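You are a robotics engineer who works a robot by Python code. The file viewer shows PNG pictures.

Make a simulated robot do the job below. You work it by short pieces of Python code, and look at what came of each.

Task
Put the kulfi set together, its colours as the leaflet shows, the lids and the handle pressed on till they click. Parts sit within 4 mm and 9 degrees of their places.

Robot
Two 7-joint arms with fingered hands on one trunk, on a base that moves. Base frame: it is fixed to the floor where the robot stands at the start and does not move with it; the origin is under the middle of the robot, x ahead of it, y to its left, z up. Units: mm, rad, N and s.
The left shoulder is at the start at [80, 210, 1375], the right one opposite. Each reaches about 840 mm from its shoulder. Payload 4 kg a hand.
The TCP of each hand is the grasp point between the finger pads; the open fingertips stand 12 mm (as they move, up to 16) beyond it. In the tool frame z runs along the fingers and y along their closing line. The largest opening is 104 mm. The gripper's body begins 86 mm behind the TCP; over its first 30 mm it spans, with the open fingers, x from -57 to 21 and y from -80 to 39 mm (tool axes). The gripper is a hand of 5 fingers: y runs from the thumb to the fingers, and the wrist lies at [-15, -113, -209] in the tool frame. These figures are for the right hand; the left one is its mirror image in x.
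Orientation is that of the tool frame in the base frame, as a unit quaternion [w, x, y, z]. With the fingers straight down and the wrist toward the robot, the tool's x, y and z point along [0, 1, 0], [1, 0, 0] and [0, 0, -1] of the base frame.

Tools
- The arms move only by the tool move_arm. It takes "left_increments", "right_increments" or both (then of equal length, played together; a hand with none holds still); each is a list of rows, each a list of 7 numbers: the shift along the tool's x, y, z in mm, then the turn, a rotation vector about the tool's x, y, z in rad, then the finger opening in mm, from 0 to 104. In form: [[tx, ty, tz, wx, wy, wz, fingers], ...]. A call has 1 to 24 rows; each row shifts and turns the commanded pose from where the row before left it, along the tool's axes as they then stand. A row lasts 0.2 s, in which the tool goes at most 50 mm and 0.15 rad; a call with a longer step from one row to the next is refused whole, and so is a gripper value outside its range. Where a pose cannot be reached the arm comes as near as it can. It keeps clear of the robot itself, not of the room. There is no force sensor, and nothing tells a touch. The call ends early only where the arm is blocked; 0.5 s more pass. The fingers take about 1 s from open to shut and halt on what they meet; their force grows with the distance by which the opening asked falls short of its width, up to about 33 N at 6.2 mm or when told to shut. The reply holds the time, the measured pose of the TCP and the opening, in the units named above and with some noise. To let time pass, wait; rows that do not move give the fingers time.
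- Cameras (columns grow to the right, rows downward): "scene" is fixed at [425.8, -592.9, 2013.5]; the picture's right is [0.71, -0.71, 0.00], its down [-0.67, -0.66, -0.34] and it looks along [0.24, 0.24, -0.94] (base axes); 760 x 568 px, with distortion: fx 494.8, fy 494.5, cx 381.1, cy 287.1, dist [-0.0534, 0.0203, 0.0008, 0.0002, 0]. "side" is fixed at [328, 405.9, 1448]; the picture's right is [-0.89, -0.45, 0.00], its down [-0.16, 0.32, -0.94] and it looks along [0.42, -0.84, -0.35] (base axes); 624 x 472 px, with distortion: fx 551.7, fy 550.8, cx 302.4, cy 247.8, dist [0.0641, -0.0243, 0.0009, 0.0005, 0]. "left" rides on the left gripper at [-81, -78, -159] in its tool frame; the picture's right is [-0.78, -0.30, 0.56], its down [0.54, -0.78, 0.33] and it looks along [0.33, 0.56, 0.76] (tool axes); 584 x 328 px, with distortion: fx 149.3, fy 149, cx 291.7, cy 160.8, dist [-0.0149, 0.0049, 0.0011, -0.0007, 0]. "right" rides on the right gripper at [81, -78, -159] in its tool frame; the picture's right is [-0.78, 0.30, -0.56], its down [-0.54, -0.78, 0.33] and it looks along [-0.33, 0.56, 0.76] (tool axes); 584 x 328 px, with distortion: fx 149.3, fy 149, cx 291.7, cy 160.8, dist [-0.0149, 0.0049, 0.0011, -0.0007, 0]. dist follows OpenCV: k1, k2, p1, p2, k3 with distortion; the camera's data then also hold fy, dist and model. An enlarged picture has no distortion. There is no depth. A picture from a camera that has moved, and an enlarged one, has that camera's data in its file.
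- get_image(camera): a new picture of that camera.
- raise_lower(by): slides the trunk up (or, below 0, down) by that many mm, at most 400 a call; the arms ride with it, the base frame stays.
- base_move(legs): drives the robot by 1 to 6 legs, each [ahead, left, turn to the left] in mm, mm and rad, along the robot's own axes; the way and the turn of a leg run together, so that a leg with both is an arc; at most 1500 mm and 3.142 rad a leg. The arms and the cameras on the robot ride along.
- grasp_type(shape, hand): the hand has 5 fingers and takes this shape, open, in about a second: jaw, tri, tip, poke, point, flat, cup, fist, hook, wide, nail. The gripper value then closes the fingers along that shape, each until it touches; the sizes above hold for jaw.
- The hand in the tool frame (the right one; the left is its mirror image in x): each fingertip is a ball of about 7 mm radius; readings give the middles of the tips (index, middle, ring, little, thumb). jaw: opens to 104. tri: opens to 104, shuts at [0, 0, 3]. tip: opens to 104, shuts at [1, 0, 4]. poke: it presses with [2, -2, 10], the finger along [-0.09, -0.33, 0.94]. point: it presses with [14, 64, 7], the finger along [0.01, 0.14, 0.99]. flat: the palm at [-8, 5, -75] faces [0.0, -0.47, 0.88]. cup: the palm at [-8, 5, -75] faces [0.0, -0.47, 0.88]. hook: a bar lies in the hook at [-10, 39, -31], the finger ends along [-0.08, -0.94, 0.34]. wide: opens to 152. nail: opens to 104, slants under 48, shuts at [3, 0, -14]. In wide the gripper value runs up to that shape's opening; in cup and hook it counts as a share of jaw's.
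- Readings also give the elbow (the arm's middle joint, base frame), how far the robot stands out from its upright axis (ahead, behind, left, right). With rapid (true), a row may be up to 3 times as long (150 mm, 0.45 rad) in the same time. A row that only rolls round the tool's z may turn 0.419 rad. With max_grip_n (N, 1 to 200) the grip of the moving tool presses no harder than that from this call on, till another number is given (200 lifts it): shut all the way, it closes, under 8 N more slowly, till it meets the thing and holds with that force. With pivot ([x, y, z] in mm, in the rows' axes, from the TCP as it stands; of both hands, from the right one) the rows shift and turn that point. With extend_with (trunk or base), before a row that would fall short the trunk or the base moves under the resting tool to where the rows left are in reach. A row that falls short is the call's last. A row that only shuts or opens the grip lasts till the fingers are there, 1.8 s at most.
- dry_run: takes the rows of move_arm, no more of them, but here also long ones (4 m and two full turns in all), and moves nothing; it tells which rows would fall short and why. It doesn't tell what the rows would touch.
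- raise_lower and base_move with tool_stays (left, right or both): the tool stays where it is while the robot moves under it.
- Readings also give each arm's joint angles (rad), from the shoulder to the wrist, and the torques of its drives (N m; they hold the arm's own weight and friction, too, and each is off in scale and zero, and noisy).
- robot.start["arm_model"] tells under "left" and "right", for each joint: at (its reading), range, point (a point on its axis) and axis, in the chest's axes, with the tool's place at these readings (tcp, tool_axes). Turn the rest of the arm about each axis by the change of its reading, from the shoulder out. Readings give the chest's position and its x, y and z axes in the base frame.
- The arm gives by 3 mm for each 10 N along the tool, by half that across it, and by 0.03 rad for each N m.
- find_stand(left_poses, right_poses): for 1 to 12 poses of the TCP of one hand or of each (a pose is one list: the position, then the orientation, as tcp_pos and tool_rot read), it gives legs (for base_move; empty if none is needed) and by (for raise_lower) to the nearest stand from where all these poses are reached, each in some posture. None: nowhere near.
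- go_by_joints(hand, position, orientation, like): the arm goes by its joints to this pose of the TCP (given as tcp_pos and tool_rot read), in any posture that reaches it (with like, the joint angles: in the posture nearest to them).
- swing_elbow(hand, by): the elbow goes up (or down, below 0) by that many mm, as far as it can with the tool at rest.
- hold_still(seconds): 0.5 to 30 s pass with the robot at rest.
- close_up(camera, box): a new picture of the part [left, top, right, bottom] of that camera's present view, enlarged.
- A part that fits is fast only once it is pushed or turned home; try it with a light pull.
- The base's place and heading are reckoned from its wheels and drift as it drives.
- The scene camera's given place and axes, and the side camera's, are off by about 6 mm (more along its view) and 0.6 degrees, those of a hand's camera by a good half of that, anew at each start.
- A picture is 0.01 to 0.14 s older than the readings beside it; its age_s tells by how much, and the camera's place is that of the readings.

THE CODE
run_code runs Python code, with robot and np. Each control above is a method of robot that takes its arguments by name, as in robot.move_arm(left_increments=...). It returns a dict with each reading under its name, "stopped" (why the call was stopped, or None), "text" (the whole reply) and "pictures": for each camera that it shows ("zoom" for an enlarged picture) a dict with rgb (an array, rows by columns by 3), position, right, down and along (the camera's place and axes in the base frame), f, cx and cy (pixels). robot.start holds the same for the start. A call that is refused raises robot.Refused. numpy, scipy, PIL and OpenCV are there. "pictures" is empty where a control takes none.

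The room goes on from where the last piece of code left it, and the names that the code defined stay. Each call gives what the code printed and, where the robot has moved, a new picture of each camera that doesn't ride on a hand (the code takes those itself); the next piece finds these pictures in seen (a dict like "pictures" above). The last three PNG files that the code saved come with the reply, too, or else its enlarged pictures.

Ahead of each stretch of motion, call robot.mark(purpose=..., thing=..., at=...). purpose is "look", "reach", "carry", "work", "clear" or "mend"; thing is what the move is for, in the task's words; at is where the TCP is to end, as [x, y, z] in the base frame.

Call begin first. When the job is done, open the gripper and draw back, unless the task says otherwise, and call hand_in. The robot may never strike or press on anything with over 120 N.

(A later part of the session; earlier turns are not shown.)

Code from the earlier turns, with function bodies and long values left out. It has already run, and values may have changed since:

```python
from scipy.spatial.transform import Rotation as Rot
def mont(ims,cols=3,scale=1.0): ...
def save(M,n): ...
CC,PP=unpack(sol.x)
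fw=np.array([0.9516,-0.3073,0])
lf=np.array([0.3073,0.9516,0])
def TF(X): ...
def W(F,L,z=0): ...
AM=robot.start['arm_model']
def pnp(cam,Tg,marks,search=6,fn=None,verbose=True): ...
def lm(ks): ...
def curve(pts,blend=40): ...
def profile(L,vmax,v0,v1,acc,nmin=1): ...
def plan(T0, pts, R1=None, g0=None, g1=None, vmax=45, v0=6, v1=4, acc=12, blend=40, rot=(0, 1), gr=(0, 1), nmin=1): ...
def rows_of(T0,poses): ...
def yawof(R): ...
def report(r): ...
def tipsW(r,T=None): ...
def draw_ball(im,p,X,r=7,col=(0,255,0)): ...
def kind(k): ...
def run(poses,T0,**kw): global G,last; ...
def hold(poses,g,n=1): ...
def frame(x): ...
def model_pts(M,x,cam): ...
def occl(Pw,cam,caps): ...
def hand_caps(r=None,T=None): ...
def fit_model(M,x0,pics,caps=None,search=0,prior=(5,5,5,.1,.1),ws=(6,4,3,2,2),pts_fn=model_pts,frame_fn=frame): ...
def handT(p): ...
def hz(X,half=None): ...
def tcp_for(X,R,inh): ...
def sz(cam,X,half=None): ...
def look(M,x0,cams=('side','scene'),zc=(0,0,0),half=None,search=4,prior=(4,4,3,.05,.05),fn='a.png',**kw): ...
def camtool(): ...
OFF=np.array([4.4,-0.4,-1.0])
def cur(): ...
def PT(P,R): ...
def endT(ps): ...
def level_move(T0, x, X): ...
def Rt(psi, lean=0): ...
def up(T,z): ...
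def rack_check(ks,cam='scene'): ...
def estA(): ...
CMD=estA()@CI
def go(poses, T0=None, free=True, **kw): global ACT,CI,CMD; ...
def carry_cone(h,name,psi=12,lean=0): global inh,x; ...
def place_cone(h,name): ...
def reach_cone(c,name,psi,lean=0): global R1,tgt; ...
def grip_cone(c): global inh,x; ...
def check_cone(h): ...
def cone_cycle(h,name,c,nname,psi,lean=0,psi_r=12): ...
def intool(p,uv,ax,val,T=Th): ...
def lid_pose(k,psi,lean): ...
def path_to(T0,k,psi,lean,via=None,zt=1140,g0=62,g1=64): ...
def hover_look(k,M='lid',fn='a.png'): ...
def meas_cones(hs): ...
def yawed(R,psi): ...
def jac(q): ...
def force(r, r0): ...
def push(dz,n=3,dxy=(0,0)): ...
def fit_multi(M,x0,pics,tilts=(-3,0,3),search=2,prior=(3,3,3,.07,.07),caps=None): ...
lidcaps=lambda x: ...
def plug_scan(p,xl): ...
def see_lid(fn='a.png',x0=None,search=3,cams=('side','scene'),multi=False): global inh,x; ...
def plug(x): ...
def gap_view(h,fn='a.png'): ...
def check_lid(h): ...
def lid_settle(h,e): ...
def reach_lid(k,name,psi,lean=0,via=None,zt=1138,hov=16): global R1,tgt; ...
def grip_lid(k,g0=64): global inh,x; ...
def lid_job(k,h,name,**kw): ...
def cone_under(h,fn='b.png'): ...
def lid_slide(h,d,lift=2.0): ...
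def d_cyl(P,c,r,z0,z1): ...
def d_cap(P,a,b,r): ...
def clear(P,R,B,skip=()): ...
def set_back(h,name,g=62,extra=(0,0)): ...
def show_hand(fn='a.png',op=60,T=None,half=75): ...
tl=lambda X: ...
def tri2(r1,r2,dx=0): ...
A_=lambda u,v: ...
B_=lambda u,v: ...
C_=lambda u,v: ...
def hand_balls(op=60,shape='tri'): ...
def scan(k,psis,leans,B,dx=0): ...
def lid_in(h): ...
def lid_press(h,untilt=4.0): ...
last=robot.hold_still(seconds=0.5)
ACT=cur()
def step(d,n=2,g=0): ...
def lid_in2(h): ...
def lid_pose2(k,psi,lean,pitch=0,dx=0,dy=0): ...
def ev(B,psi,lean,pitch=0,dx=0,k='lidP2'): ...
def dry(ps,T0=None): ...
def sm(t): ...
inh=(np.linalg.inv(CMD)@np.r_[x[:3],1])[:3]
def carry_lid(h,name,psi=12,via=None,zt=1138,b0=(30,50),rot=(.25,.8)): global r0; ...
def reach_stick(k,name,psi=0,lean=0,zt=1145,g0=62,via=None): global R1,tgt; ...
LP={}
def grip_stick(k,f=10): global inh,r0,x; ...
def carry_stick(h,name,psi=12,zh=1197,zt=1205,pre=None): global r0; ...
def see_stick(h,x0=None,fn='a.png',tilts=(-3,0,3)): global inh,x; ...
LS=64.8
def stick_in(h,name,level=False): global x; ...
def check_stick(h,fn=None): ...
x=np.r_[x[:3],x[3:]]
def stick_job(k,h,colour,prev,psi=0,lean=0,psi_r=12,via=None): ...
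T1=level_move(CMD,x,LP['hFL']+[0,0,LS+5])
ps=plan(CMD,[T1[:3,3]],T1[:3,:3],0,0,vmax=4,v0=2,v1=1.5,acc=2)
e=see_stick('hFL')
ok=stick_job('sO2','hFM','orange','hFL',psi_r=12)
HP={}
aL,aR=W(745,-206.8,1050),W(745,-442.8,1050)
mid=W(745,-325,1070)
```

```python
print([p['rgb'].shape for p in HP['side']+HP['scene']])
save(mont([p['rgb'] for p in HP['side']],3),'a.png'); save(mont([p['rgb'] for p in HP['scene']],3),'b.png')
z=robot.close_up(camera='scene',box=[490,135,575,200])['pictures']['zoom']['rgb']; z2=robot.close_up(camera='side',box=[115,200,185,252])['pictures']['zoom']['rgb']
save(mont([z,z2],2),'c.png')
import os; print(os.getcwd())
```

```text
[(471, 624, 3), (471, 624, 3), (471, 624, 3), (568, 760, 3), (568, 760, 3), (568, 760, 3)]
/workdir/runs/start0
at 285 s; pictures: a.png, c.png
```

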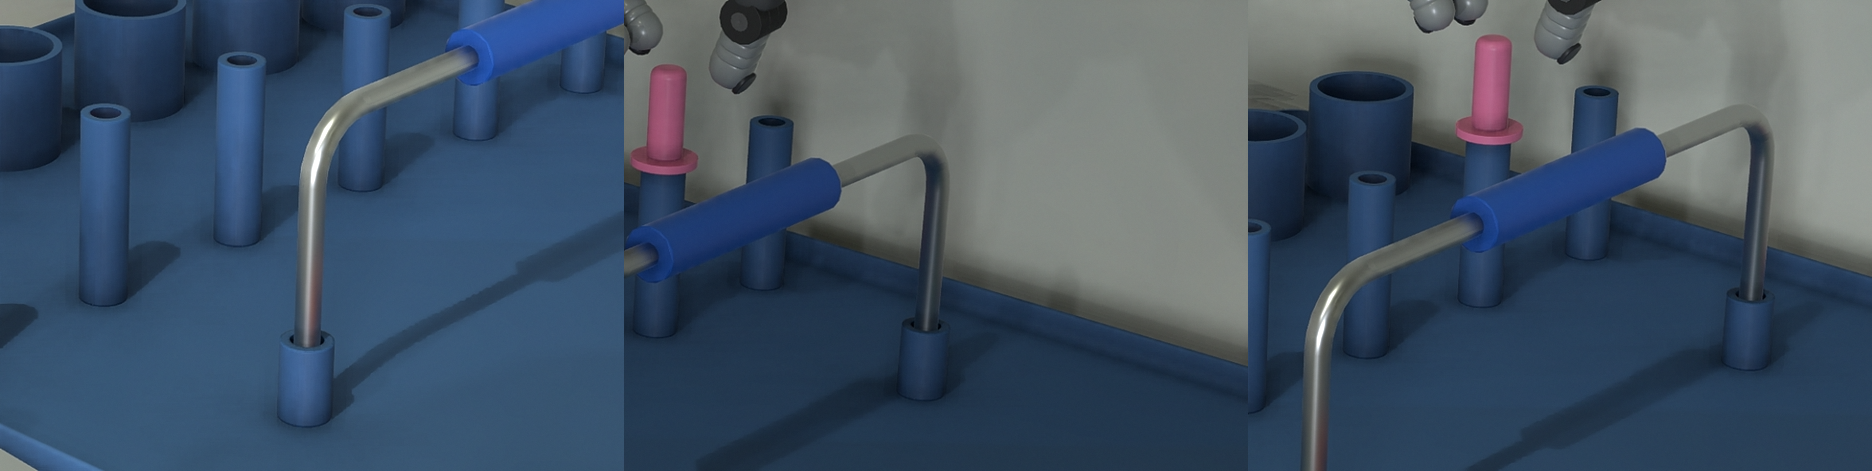

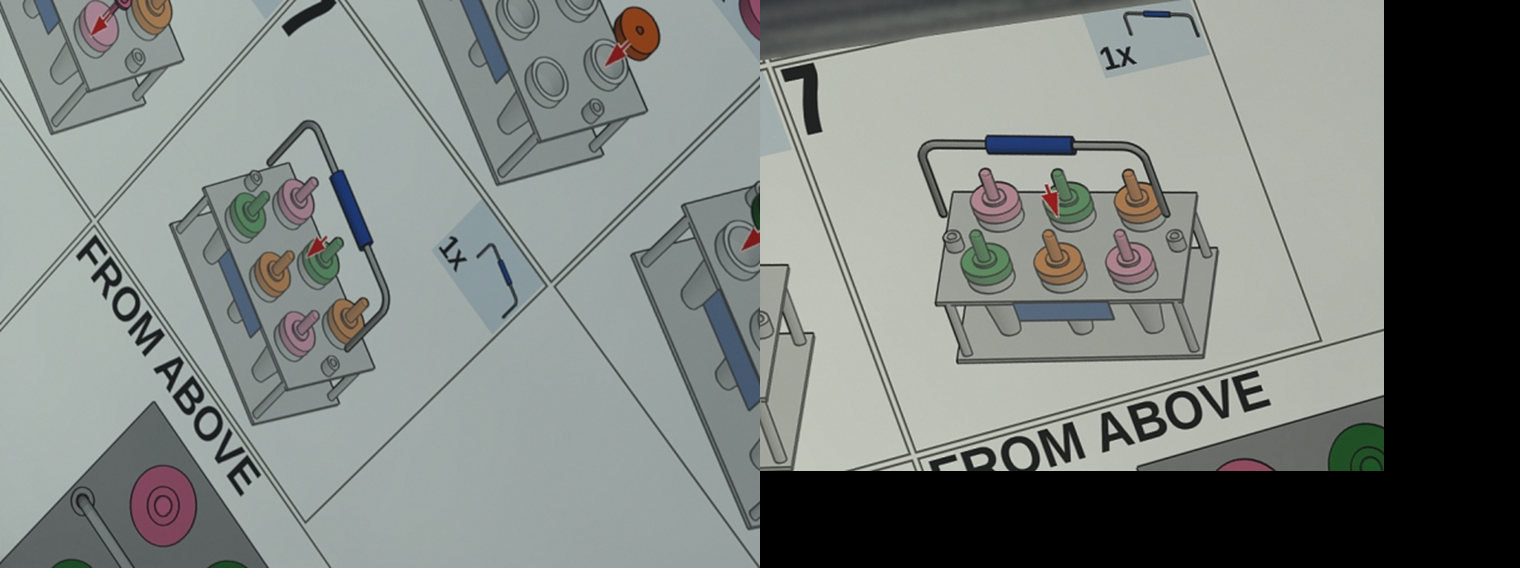

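```python
grip_stick('sP2'); assert 1.5<last['right_width']<9
inh[:]=[.3,1.0,25.3]
carry_stick('hFR','the pink stick',14,zh=1191,zt=1204); e=see_stick('hFR')
if np.linalg.norm(e[:2])<7 and e[2]>1 and np.linalg.norm(x[3:])<np.radians(3.5): ok=stick_in('hFR','the pink stick'); print(ok)
```

```text
t 287.7 stop None tcpW [ 673.8 -661.6 1084.3] tray [ 844.5  -422.52 1084.3 ] yaw -4.9 zax [0.001, -0.002, -1.0] w 3.9 elbow [ 470. -315. 1189.] chest 1444.3
   q [1.346, 0.62, -0.586, 1.347, 0.559, -1.255, -0.344] tq [0.09, 13.23, 2.41, 5.75, 0.04, 0.46, 0.05]
   tips [[9.1, 10.6, 4.8], [-8.8, 8.1, 2.9], [-24.6, -7.0, -63.6], [-35.9, -8.4, -68.2], [-0.2, -9.3, 2.4]]
   actual-cmd [ 0.75 -0.59 -0.41] [-0.07 -0.15 -0.16] act [ 673.32 -662.   1085.14]
[ 0.38 -1.12 -0.38] [0.23 1.  ] [0.47, 0.3]
collar in hand [-0.47  2.25 26.84]
18 every row is in reach
t 292.1 stop None tcpW [ 663.4 -180.5 1190.4] tray [ 686.76   32.1  1190.4 ] yaw 14.1 zax [0.0, 0.003, -1.0] w 4.1 elbow [ 541. -216. 1182.] chest 1443.3
   q [0.494, 0.562, -1.065, 2.159, 0.093, -1.916, 0.757] tq [0.16, 7.88, 2.11, 4.17, -0.81, 0.44, 0.02]
   tips [[8.7, 8.6, 3.5], [-9.4, 8.4, 4.0], [-24.8, -4.0, -64.7], [-36.5, -4.9, -71.1], [-0.5, -9.0, 1.2]]
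   actual-cmd [-0.89  0.89  0.05] [ 0.08 -0.11  0.06] act [ 663.84 -179.93 1191.05]
collar [ 665.51 -180.37 1164.95] tilt [0.01 2.97] [0.88, 0.61] tip-hole [-3.61  0.22  8.22] inh [ 0.34  1.02 26.05]
t 293.3 stop None tcpW [ 667.3 -181.2 1171. ] tray [ 690.69   32.63 1171.  ] yaw 14.1 zax [0.0, 0.0, -1.0] w 3.4 elbow [ 519. -224. 1172.] chest 1443.3
   q [0.555, 0.487, -1.119, 2.135, 0.037, -1.833, 0.723] tq [0.18, 7.62, 2.08, 4.27, -0.8, 0.48, 0.03]
   tips [[8.7, 8.6, 3.5], [-8.5, 8.6, 2.6], [-24.8, -4.0, -64.7], [-36.5, -4.9, -71.1], [-0.2, -8.7, 3.8]]
   actual-cmd [ 0.85 -2.33 -0.53] [-0.02 -0.13  0.04] act [ 668.28 -183.21 1170.26]
F [ 0.1  -0.17  0.04]
collar moved vs plan [ 0.05 -0.93 -0.67] tilt [0.25 2.51] [0.85, 0.69] axis at lid top [ 0.49 -0.71]
t 295.9 stop None tcpW [ 665.  -181.2 1122.3] tray [ 688.5    31.92 1122.3 ] yaw 14.1 zax [0.0, 0.003, -1.0] w 29.9 elbow [ 460. -223. 1153.] chest 1443.2
   q [0.735, 0.293, -1.281, 2.08, -0.108, -1.642, 0.644] tq [0.33, 5.45, 1.61, 5.27, -0.68, 0.44, 0.06]
   tips [[8.1, 22.3, 3.1], [-9.1, 22.3, 3.9], [-25.1, -7.8, -55.5], [-37.4, -7.6, -63.2], [0.0, -23.3, 2.7]]
   actual-cmd [ 0.24  0.11 -0.25] [-0.01 -0.09 -0.01] act [ 664.89 -179.83 1122.49]
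F [ 3.09 -0.95 -1.57]
True
at 296 s; pictures: scene, side, a.png, b.png
```

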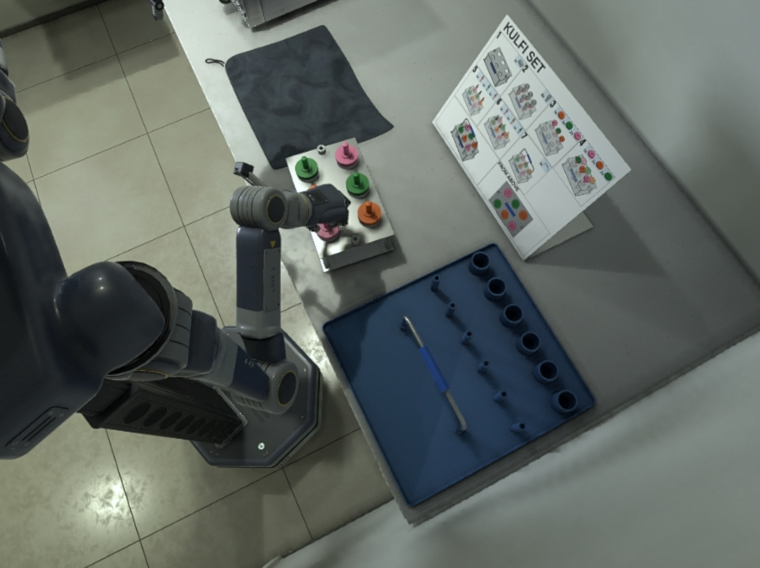

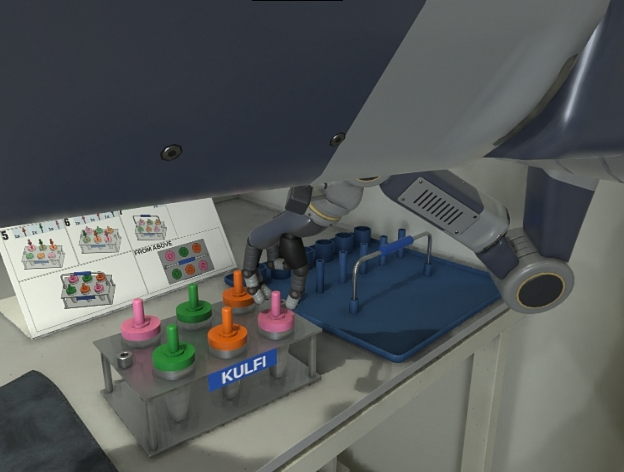

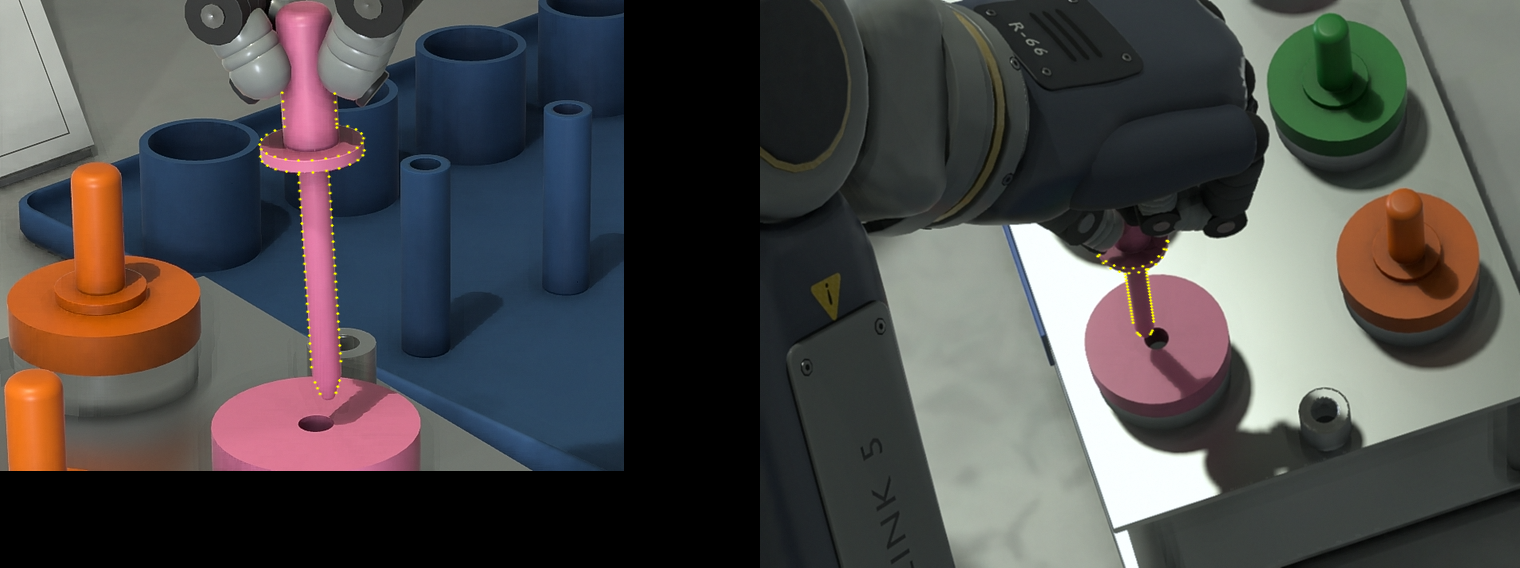

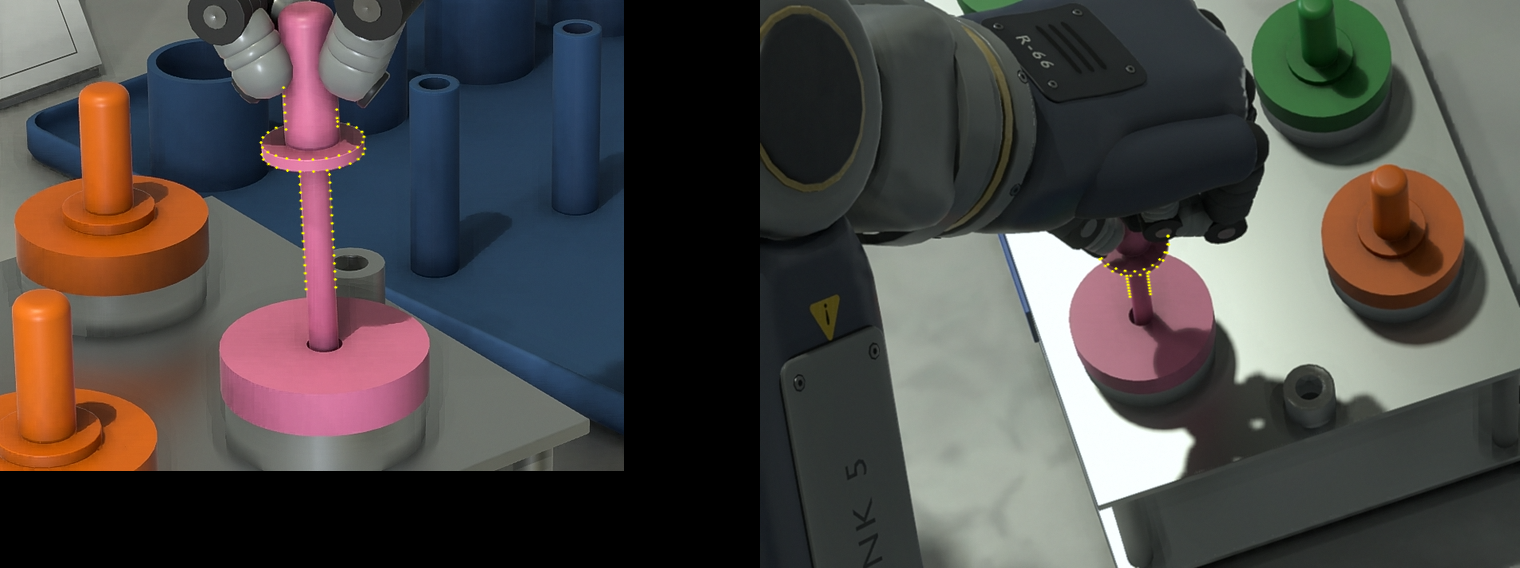

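```python
def hframe(x): return np.array(x[:3]),Rot.from_rotvec([x[3],x[4],0]).as_matrix()@Rot.from_rotvec([0,0,x[5]]).as_matrix()
def hpts(M,x,cam):
    C,R=hframe(x); c=R.T@(np.array(cam)-C); P=[];D=[]
    for kind,a,b,r in M:
        a=np.array(a,float); b=np.array(b,float)
        if kind=='cyl':
            u=(b-a)/np.linalg.norm(b-a)
            for s in np.linspace(0,1,int(np.linalg.norm(b-a)/1.5)+2):
                p=a+(b-a)*s; v=c-p; v-=u*(v@u); d=np.linalg.norm(v); v/=d; n=np.cross(u,v)
                for sg in (1,-1): P.append(p+r*(sg*n*np.sqrt(1-(r/d)**2)+v*r/d)); D.append(u)
        else:  # end circle at a, outward normal b
            e1=np.cross(b,[.3,.5,.8]); e1/=np.linalg.norm(e1); e2=np.cross(b,e1)
            for t in np.linspace(0,2*np.pi,36,endpoint=False):
                n=e1*np.cos(t)+e2*np.sin(t); p=a+r*n
                if (c-p)@b>0 or (c-p)@n>0: P.append(p); D.append(np.cross(b,n))
    return np.array(P),np.array(D)
def hmodel(S=118,G=45,rg=9.5,r=4,z0=-25,z1=-66,ends=True):
    M=[('cyl',(0,-G+1,0),(0,G-1,0),rg)]
    for s in (1,-1):
        M+=[('cyl',(0,s*(G+8),0),(0,s*(S-24),0),r),('cyl',(0,s*S,z0),(0,s*S,z1),r)]
        if ends: M+=[('circ',(0,s*G,0),(0,s,0),rg)]
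    return M
yaw0=np.arctan2(fw[1],fw[0]); print(np.degrees(yaw0))
HP['scene']=[sz('scene',aL,60),sz('scene',aR,60),sz('scene',mid,60)]
pics=HP['side']+HP['scene']
for S,G,rg in [(118,45,9.5),(118,45,9),(118,45,10),(118,44,9),(118,46,9),(117,45,9),(119,45,9)]:
    xh,q,ims=fit_model(hmodel(S,G,rg),np.r_[W(745,-325,1087),0,0,yaw0],pics,None,search=3,prior=(4,4,4,.05,.05,.05),pts_fn=hpts,frame_fn=hframe)
    print(S,G,rg,TF(xh[:3]),np.degrees(xh[3:]),q,sum(q))
    if (S,G,rg)==(118,45,9): save(mont(ims,3,.85),'a.png')
```

```text
-17.89681447741403
118 45 9.5 [[ 745.63 -323.55 1086.61]] [  0.1    0.25 -17.93] [0.51, 0.42, 0.51, 0.56, 0.72, 0.47] 3.19
118 45 9 [[ 745.56 -323.55 1086.73]] [  0.09   0.17 -17.92] [0.83, 0.85, 0.81, 0.67, 0.85, 0.78] 4.79
118 45 10 [[ 745.61 -323.55 1086.65]] [  0.09   0.22 -17.93] [0.47, 0.37, 0.49, 0.53, 0.7, 0.45] 3.01
118 44 9 [[ 745.6  -323.52 1086.7 ]] [  0.08   0.23 -17.94] [0.84, 0.85, 0.84, 0.65, 0.84, 0.78] 4.8
118 46 9 [[ 745.57 -323.58 1086.74]] [  0.09   0.14 -17.92] [0.79, 0.78, 0.79, 0.63, 0.79, 0.69] 4.47
117 45 9 [[ 745.55 -323.75 1086.74]] [  0.41   0.95 -17.86] [0.69, 0.86, 0.79, 0.75, 0.56, 0.85] 4.5
119 45 9 [[ 745.25 -322.94 1086.94]] [  0.46   0.51 -17.59] [0.87, 0.9, 0.87, 0.23, 0.93, 0.55] 4.3500000000000005
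at 296 s; pictures: a.png
```

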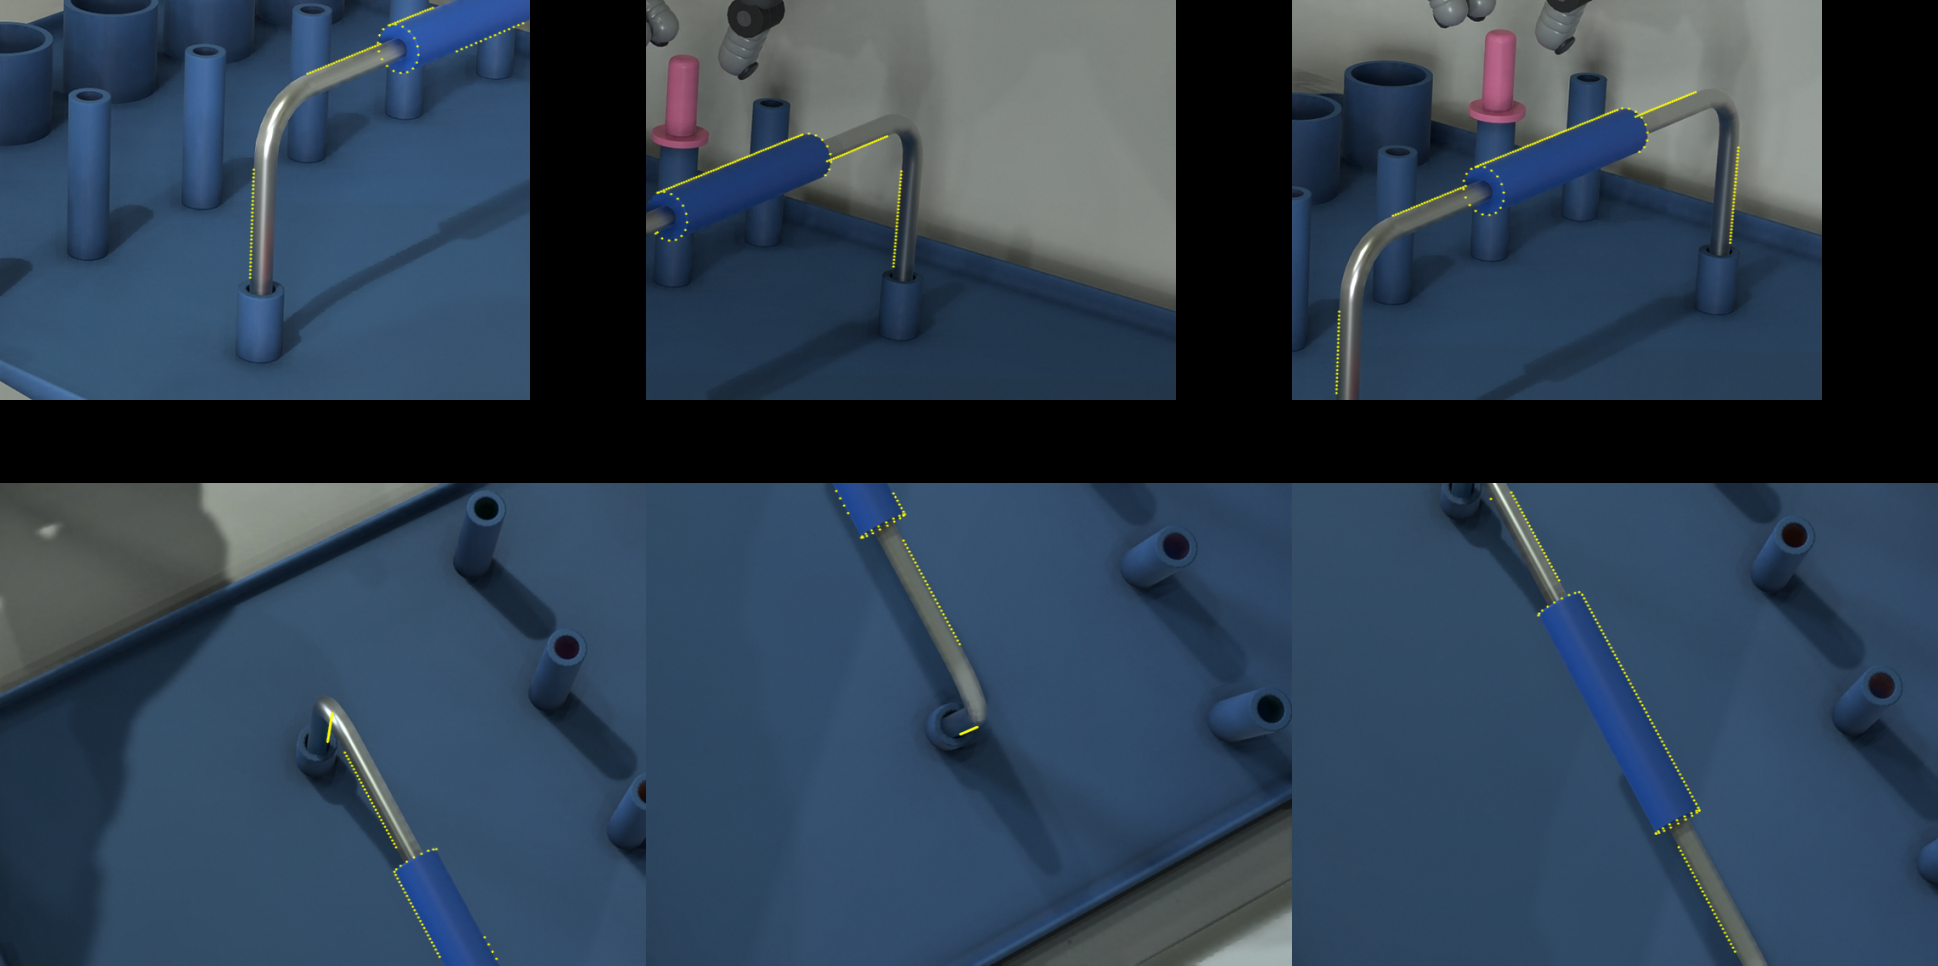

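```python
HM=hmodel(118,44.5,9)
xh,q,ims=fit_model(HM,np.r_[W(745.6,-323.5,1086.7),0,0,yaw0],pics,None,search=0,prior=(4,4,4,.05,.05,.05),pts_fn=hpts,frame_fn=hframe); print(xh,q)
xh0=xh.copy()
sm_=(PP['sockL']+PP['sockR'])/2; ax=PP['sockL']-PP['sockR']; print(np.linalg.norm(ax)); ax/=np.linalg.norm(ax)
psi_rack=np.degrees(np.arctan2(-ax[0],ax[1])-yaw0); print(psi_rack,sm_)
print(AM['right']['range'])
def seq(pitch,via,zl=1150,zt=1212):
    Rp=Rot.from_rotvec([np.radians(pitch),0,0]).as_matrix()
    R1=Rt(0)@Rp; R2=Rt(psi_rack)@Rp; g=np.array([0,1.5,6.5]); t=xh[:3]-R1@g; e=np.r_[sm_[:2],1163]-R2@g
    ps=[(up(CMD,1160),CMD[:3,:3],30)]
    if via: ps+=[(W(*via,1160),Rt(6),40)]
    ps+=[(np.r_[t[:2],1150],R1,44),(t,R1,44),(np.r_[t[:2],zl],R1,0)]
    v=np.r_[(sm_-ax*200)[:2],zt]
    ps+=[(np.r_[t[:2],zl]*.5+v*.5+[0,0,15],R1,0),(v,R2,0),(np.r_[e[:2],zt],R2,0),(e,R2,0)]
    r=robot.dry_run(right_increments=rows_of(CMD,ps)); print(pitch,via,R1[:,2],r['text'][:600]); return ps
for pitch in (0,-10):
    for via in (None,(770,-150)):
        ps=seq(pitch,via)
```

```text
[ 610.08 -537.   1086.73    0.      0.     -0.31] [0.86, 0.87, 0.88, 0.64, 0.91, 0.79]
236.26243370893363
-7.037871123565226 [ 740.37 -130.89 1082.85]
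[[-1.8675, 1.8675], [-1.15192, 2.16421], [-2.56563, 2.56563], [0.03491, 2.56563], [-2.86234, 2.86234], [-2.00713, 2.00713], [-3.00197, 3.00197]]
0 None [ 0.  0. -1.] every row is in reach
right fingertips at the last pose, as now bent (base frame): [[758.0, -133.0, 1165.0], [751.0, -148.0, 1165.0], [718.0, -150.0, 1225.0], [712.0, -161.0, 1232.0], [714.0, -121.0, 1166.0]]
0 (770, -150) [ 0.  0. -1.] every row is in reach
right fingertips at the last pose, as now bent (base frame): [[758.0, -133.0, 1165.0], [751.0, -148.0, 1165.0], [718.0, -150.0, 1225.0], [712.0, -161.0, 1232.0], [714.0, -121.0, 1166.0]]
-10 None [ 0.17 -0.05 -0.98] every row is in reach
right fingertips at the last pose, as now bent (base frame): [[757.0, -132.0, 1169.0], [750.0, -148.0, 1169.0], [708.0, -146.0, 1223.0], [701.0, -156.0, 1229.0], [714.0, -121.0, 1162.0]]
-10 (770, -150) [ 0.17 -0.05 -0.98] every row is in reach
right fingertips at the last pose, as now bent (base frame): [[757.0, -132.0, 1169.0], [750.0, -148.0, 1169.0], [708.0, -146.0, 1223.0], [701.0, -156.0, 1230.0], [714.0, -121.0, 1162.0]]
at 296 s; pictures: scene, side
```

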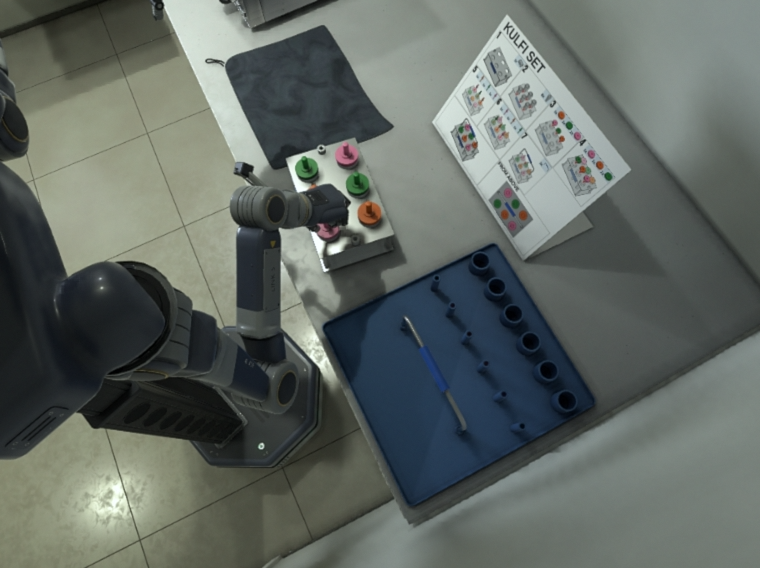

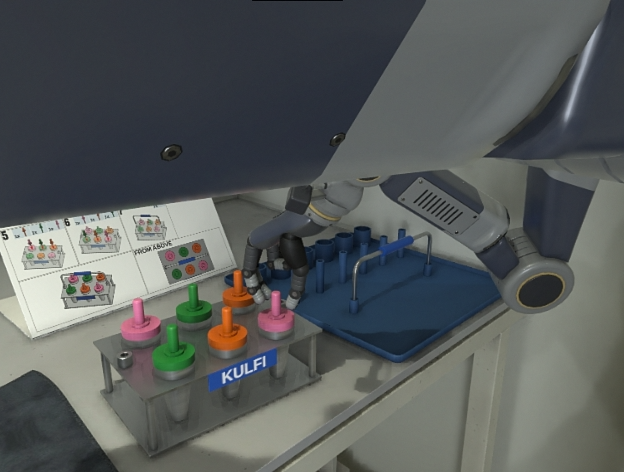

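```python
R1=Rt(0); gH=np.array([0,1.0,6.0]); tgt=xh0[:3]-R1@gH; hv=tgt+[0,0,24]
ps=plan(CMD,[up(CMD,1163),np.r_[hv[:2],1160],hv],R1,30,44,blend=[(20,50),(70,35)],rot=(.1,.8),gr=(.2,.8))
assert dry(ps+[(tgt,R1,44)])
robot.mark(purpose='reach',thing='the handle',at=list(tgt-OFF))
go(ps); print('hover err',ACT[:3,3]-hv, 'cmd',CMD[:3,3]-hv)
for h in ['hFR']: check_stick(h)
p1=sz('side',xh0[:3]+[0,0,10],55); p2=hz(xh0[:3],45)[0]; p3=sz('scene',xh0[:3],70)
xx,q,ims=fit_model(HM,xh0,[p1,p2],hand_caps(),search=0,prior=(2,2,2,.01,.01,.01),pts_fn=hpts,frame_fn=hframe); print(xx-xh0,q)
save(mont(ims+[p3['rgb']],3),'a.png')
rc=rack_check(['sockL','sockR'])
```

```text
14 every row is in reach
t 299.0 stop None tcpW [ 610.3 -539.3 1117.3] tray [ 746.49 -325.65 1117.3 ] yaw 0.1 zax [-0.002, -0.001, -1.0] w 43.5 elbow [ 407. -248. 1152.] chest 1443.4
   q [1.587, 0.302, -0.757, 1.916, 0.487, -1.524, -0.346] tq [-0.21, 7.86, 1.54, 5.24, 0.05, 0.52, 0.12]
   tips [[8.0, 28.7, 4.7], [-8.7, 29.0, 4.0], [-25.1, -7.8, -55.5], [-35.3, -7.2, -62.8], [0.4, -28.8, 2.8]]
   actual-cmd [ 0.92 -2.17  1.18] [-0.01 -0.12  0.25] act [ 610.05 -538.87 1117.92]
hover err [ 0.92 -2.17  1.18] cmd [ 0.25 -0.49  0.28]
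stick on hFR [ 0.06 -0.16  2.7 ] [-0.52  0.69] [0.69, 0.87]
[ 0.32 -1.19 -0.39 -0.   -0.   -0.  ] [0.85, 0.44]
  sockL [-0.09  0.08] [8.65 4.81] 0.99
  sockR [0.1  0.29] [8.63 5.  ] 0.88
at 299 s; pictures: scene, side
```

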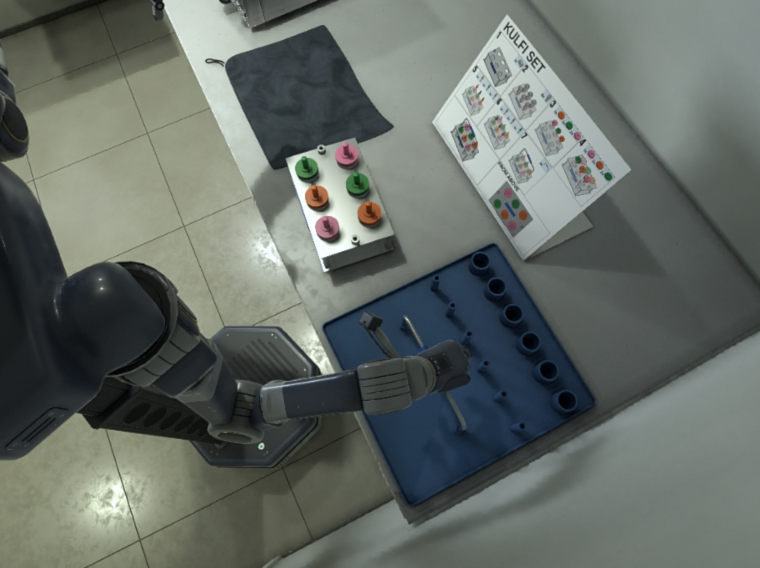

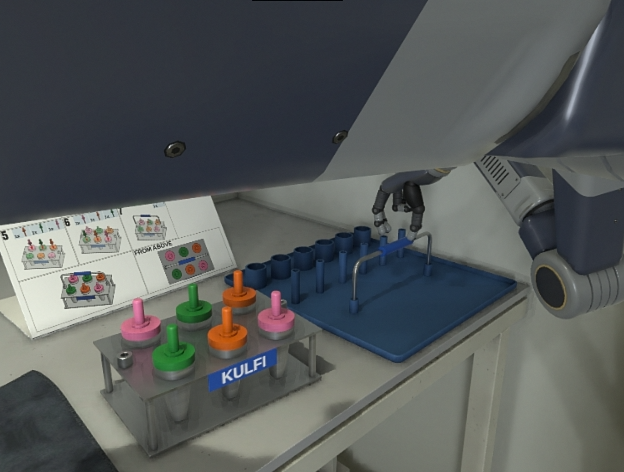

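View /workdir/runs/start0/a.png

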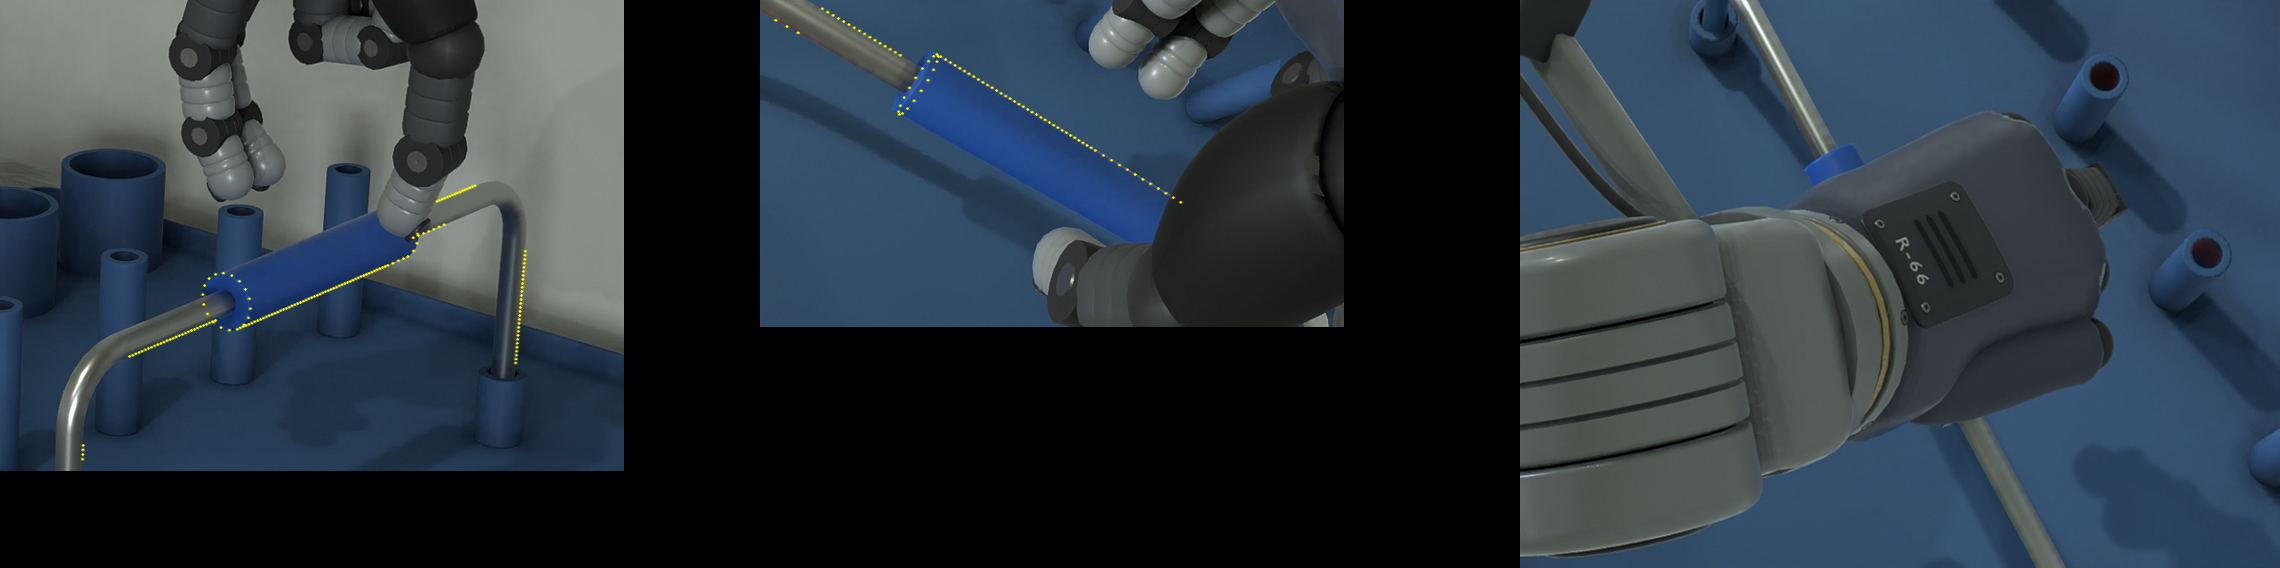

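```python
T0=PT(ACT[:3,3]*.5+CMD[:3,3]*.5,CMD[:3,:3]); r0=last
ps=plan(T0,[tgt],R1,44,30,v0=6,v1=3,acc=5)
go(hold(ps,0,4),T0=T0,max_grip_n=28)
p1=sz('side',xh0[:3],55); p2=hz(xh0[:3],45)[0]; p3=sz('scene',xh0[:3]+lf*100,60); p4=sz('scene',xh0[:3]-lf*100,60); p5=sz('side',aL,60)
xx,q,ims=fit_model(HM,xh0,[p1,p5,p3,p4],hand_caps(),search=2,prior=(3,3,3,.05,.05,.05),pts_fn=hpts,frame_fn=hframe); print(xx[:3]-xh0[:3],np.degrees(xx[3:]-xh0[3:]),q, force(last,r0))
save(mont([ims[0],p2['rgb'],ims[1]],3),'h1.png')
```

```text
t 301.7 stop None tcpW [ 608.2 -537.7 1090.9] tray [ 744.   -324.78 1090.9 ] yaw -0.2 zax [-0.002, -0.001, -1.0] w 9.6 elbow [ 396. -229. 1146.] chest 1443.4
   q [1.606, 0.225, -0.759, 1.887, 0.447, -1.454, -0.412] tq [-0.5, 5.9, 1.13, 5.41, 0.31, 0.4, 0.04]
   tips [[10.8, 13.0, 3.2], [-8.0, 13.5, 4.3], [-24.6, -6.9, -61.8], [-36.5, -7.6, -68.3], [1.7, -13.4, 2.9]]
   actual-cmd [-0.34 -1.64 -0.25] [-0.11 -0.05 -0.03] act [ 608.45 -537.49 1092.03]
[-1.75  1.05  0.48] [-0.68 -1.38  0.48] [0.83, 0.83, 0.62, 0.6] [-0.35 -1.89  1.06]
at 302 s; pictures: scene, side, h1.png
```

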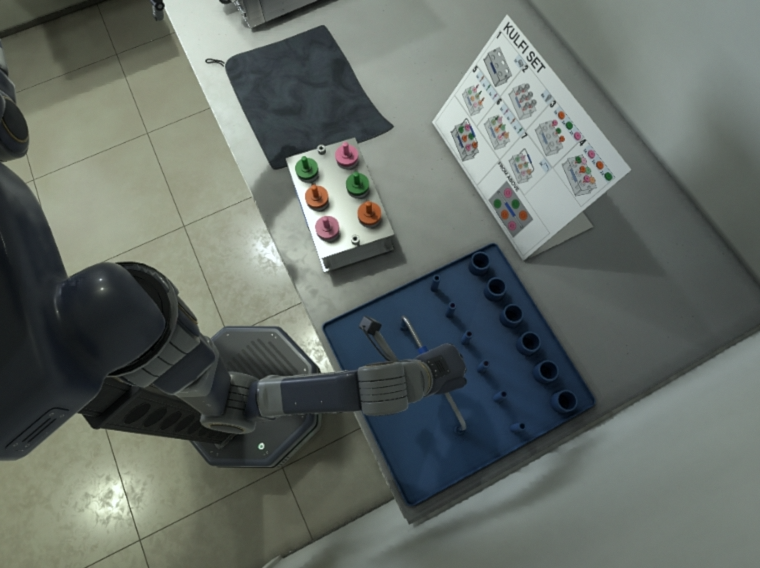

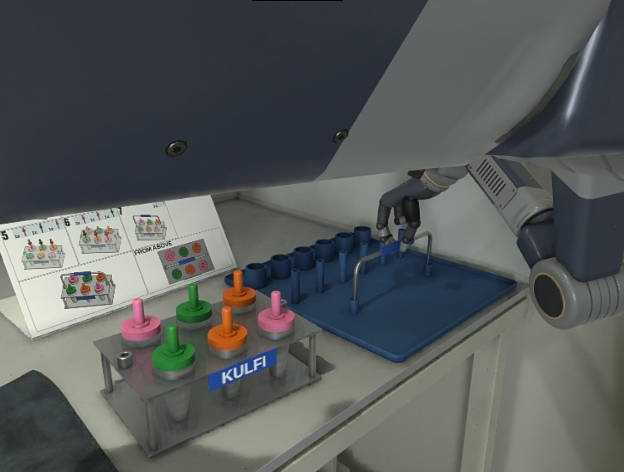

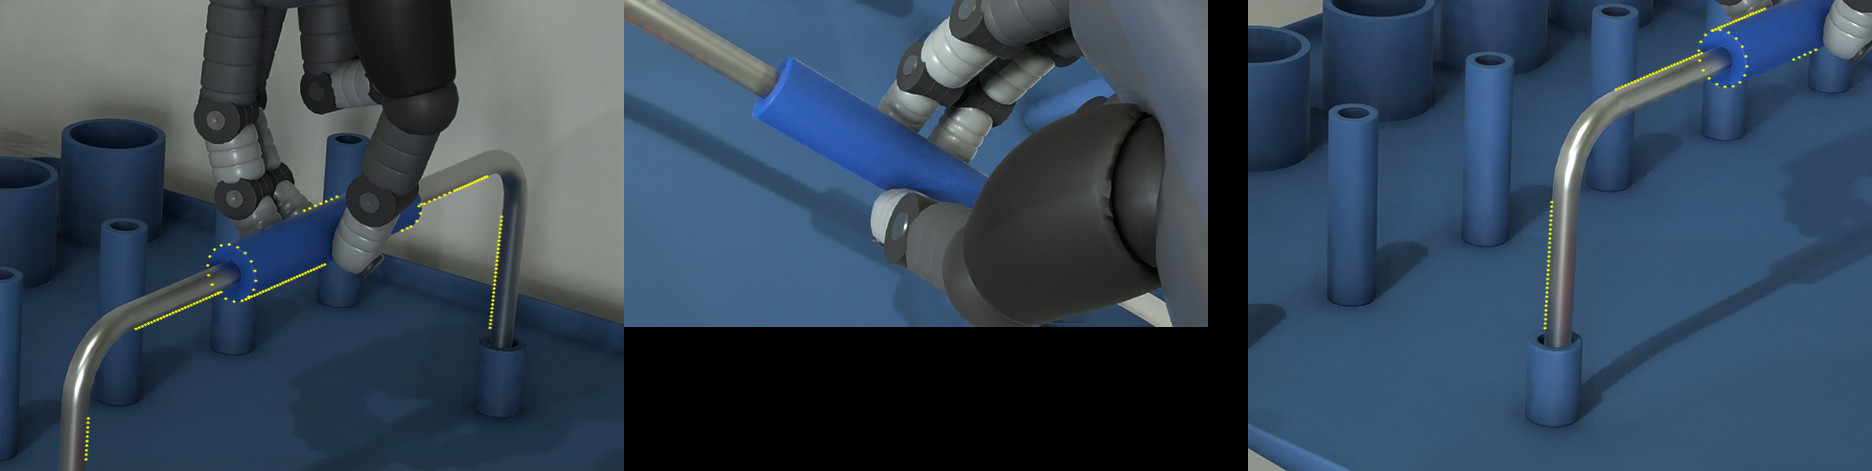

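```python
def T_of(x): C,R=hframe(x); return PT(C,R)
GH=np.linalg.inv(CMD)@T_of(xx); print(GH)
yaw_rack=np.arctan2(-ax[0],ax[1])
xg=np.r_[sm_[:2],1083+12+95,0,0,yaw_rack]
Tg=T_of(xg)@np.linalg.inv(GH); print(Tg)
t=Tg[:3,3]; zt=1220
pts=[up(CMD,1195),np.r_[(t-ax*230)[:2],zt],np.r_[t[:2],zt-3],t]
ps=plan(CMD,pts,Tg[:3,:3],0,0,vmax=40,blend=[(60,70),(80,80),(50,20)],rot=(.15,.6),v0=4,v1=2,acc=8)
print(len(ps))
for P_,R_,g in ps:
    Th=PT(P_,R_)@GH; tl=(Th@np.r_[0,118,-95,1])[:3]; tr=(Th@np.r_[0,-118,-95,1])[:3]; d=tl-PP['sockR']
    print(np.round(P_,0),'left tip along/side/z',round(d@ax),round(d@np.r_[ax[1],-ax[0],0]),round(tl[2]),'right tip',np.round(TF(tr),0))
print(dry(ps+[(t-[0,0,40],Tg[:3,:3],0)]))
```

```text
[[ 0.01  1.    0.    0.08]
 [ 1.   -0.01 -0.02 -0.46]
 [-0.02  0.   -1.    5.03]
 [ 0.    0.    0.    1.  ]]
[[   0.43    0.9    -0.02  740.84]
 [   0.9    -0.43    0.01 -131.23]
 [   0.     -0.02   -1.   1195.02]
 [   0.      0.      0.      1.  ]]
18
[ 609. -536. 1100.] left tip along/side/z -188 38 999 right tip [[ 747. -441. 1000.]]
[ 609. -536. 1115.] left tip along/side/z -188 38 1014 right tip [[ 747. -441. 1015.]]
[ 609. -536. 1137.] left tip along/side/z -188 38 1037 right tip [[ 747. -441. 1038.]]
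[ 610. -530. 1166.] left tip along/side/z -182 36 1066 right tip [[ 746. -435. 1067.]]
[ 614. -505. 1192.] left tip along/side/z -158 31 1092 right tip [[ 741. -410. 1093.]]
[ 621. -469. 1203.] left tip along/side/z -122 24 1103 right tip [[ 733. -374. 1104.]]
[ 627. -432. 1208.] left tip along/side/z -84 17 1108 right tip [[ 724. -336. 1108.]]
[ 635. -394. 1213.] left tip along/side/z -47 10 1113 right tip [[ 716. -297. 1113.]]
[ 644. -357. 1216.] left tip along/side/z -9 6 1116 right tip [[ 710. -259. 1116.]]
[ 656. -320. 1218.] left tip along/side/z 29 3 1118 right tip [[ 708. -220. 1118.]]
[ 670. -284. 1219.] left tip along/side/z 68 0 1119 right tip [[ 710. -182. 1119.]]
[ 686. -249. 1219.] left tip along/side/z 106 0 1119 right tip [[ 714. -143. 1119.]]
[ 702. -214. 1218.] left tip along/side/z 145 0 1118 right tip [[ 719. -105. 1118.]]
[ 717. -182. 1218.] left tip along/side/z 180 0 1118 right tip [[ 723.  -70. 1118.]]
[ 729. -157. 1216.] left tip along/side/z 208 0 1116 right tip [[ 727.  -42. 1116.]]
[ 737. -139. 1210.] left tip along/side/z 227 0 1110 right tip [[ 729.  -23. 1110.]]
[ 741. -132. 1201.] left tip along/side/z 236 0 1101 right tip [[ 730.  -15. 1101.]]
[ 741. -131. 1195.] left tip along/side/z 236 0 1095 right tip [[ 730.  -14. 1095.]]
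19 every row is in reach
True
at 302 s; pictures: scene, side
```

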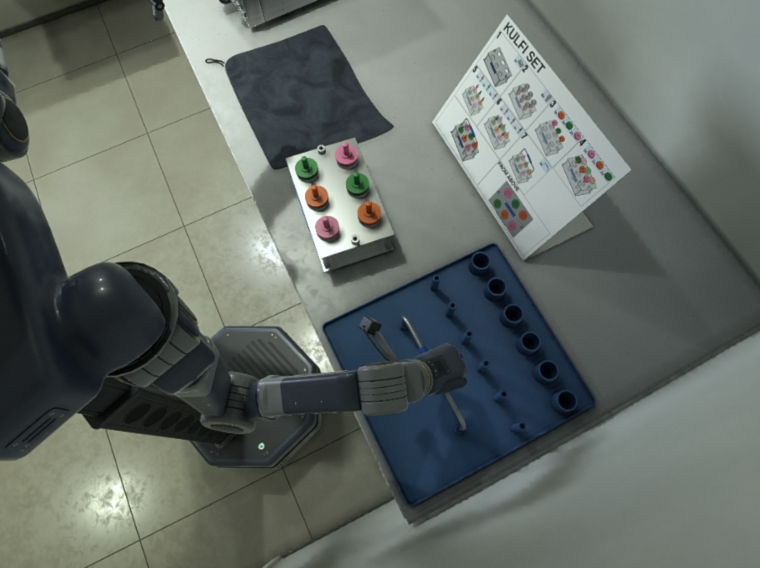

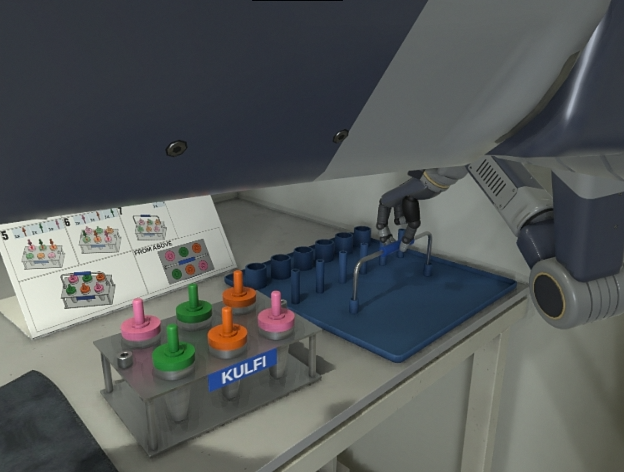

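```python
robot.mark(purpose='carry',thing='the handle',at=list(np.r_[t[:2],1170]-OFF))
go(ps); r0=last
sL,sR=PP['sockL'],PP['sockR']
def hpics():
    return dict(sL=sz('side',sL+[0,0,35],55),sR=sz('side',sR+[0,0,35],55),cL=sz('scene',sL+[0,0,20]),cR=sz('scene',sR+[0,0,20]),hL=hz(sL+[0,0,10],40)[0],hR=hz(sR+[0,0,10],40)[0])
Q=hpics()
save(mont([Q[k]['rgb'] for k in ('sL','cL','hL','sR','cR','hR')],3,.85),'h2.png')
```

```text
t 305.7 stop None tcpW [ 740.8 -130.9 1193.4] tray [ 745.17  103.08 1193.4 ] yaw -7.7 zax [-0.023, 0.014, -1.0] w 10.7 elbow [ 687. -191. 1370.] chest 1444.5
   q [0.321, 1.337, -1.499, 1.71, 0.731, -1.794, 1.716] tq [0.56, 13.75, 4.43, 2.76, -1.13, -0.03, 0.06]
   tips [[7.3, 13.7, 3.0], [-7.7, 13.7, 2.1], [-25.9, -3.9, -64.7], [-37.3, -5.5, -70.7], [0.6, -13.2, 1.8]]
   actual-cmd [-0.76 -0.39 -0.01] [-0.05  0.1  -0.14] act [ 740.08 -131.62 1195.  ]
at 306 s; pictures: scene, side, h2.png
```

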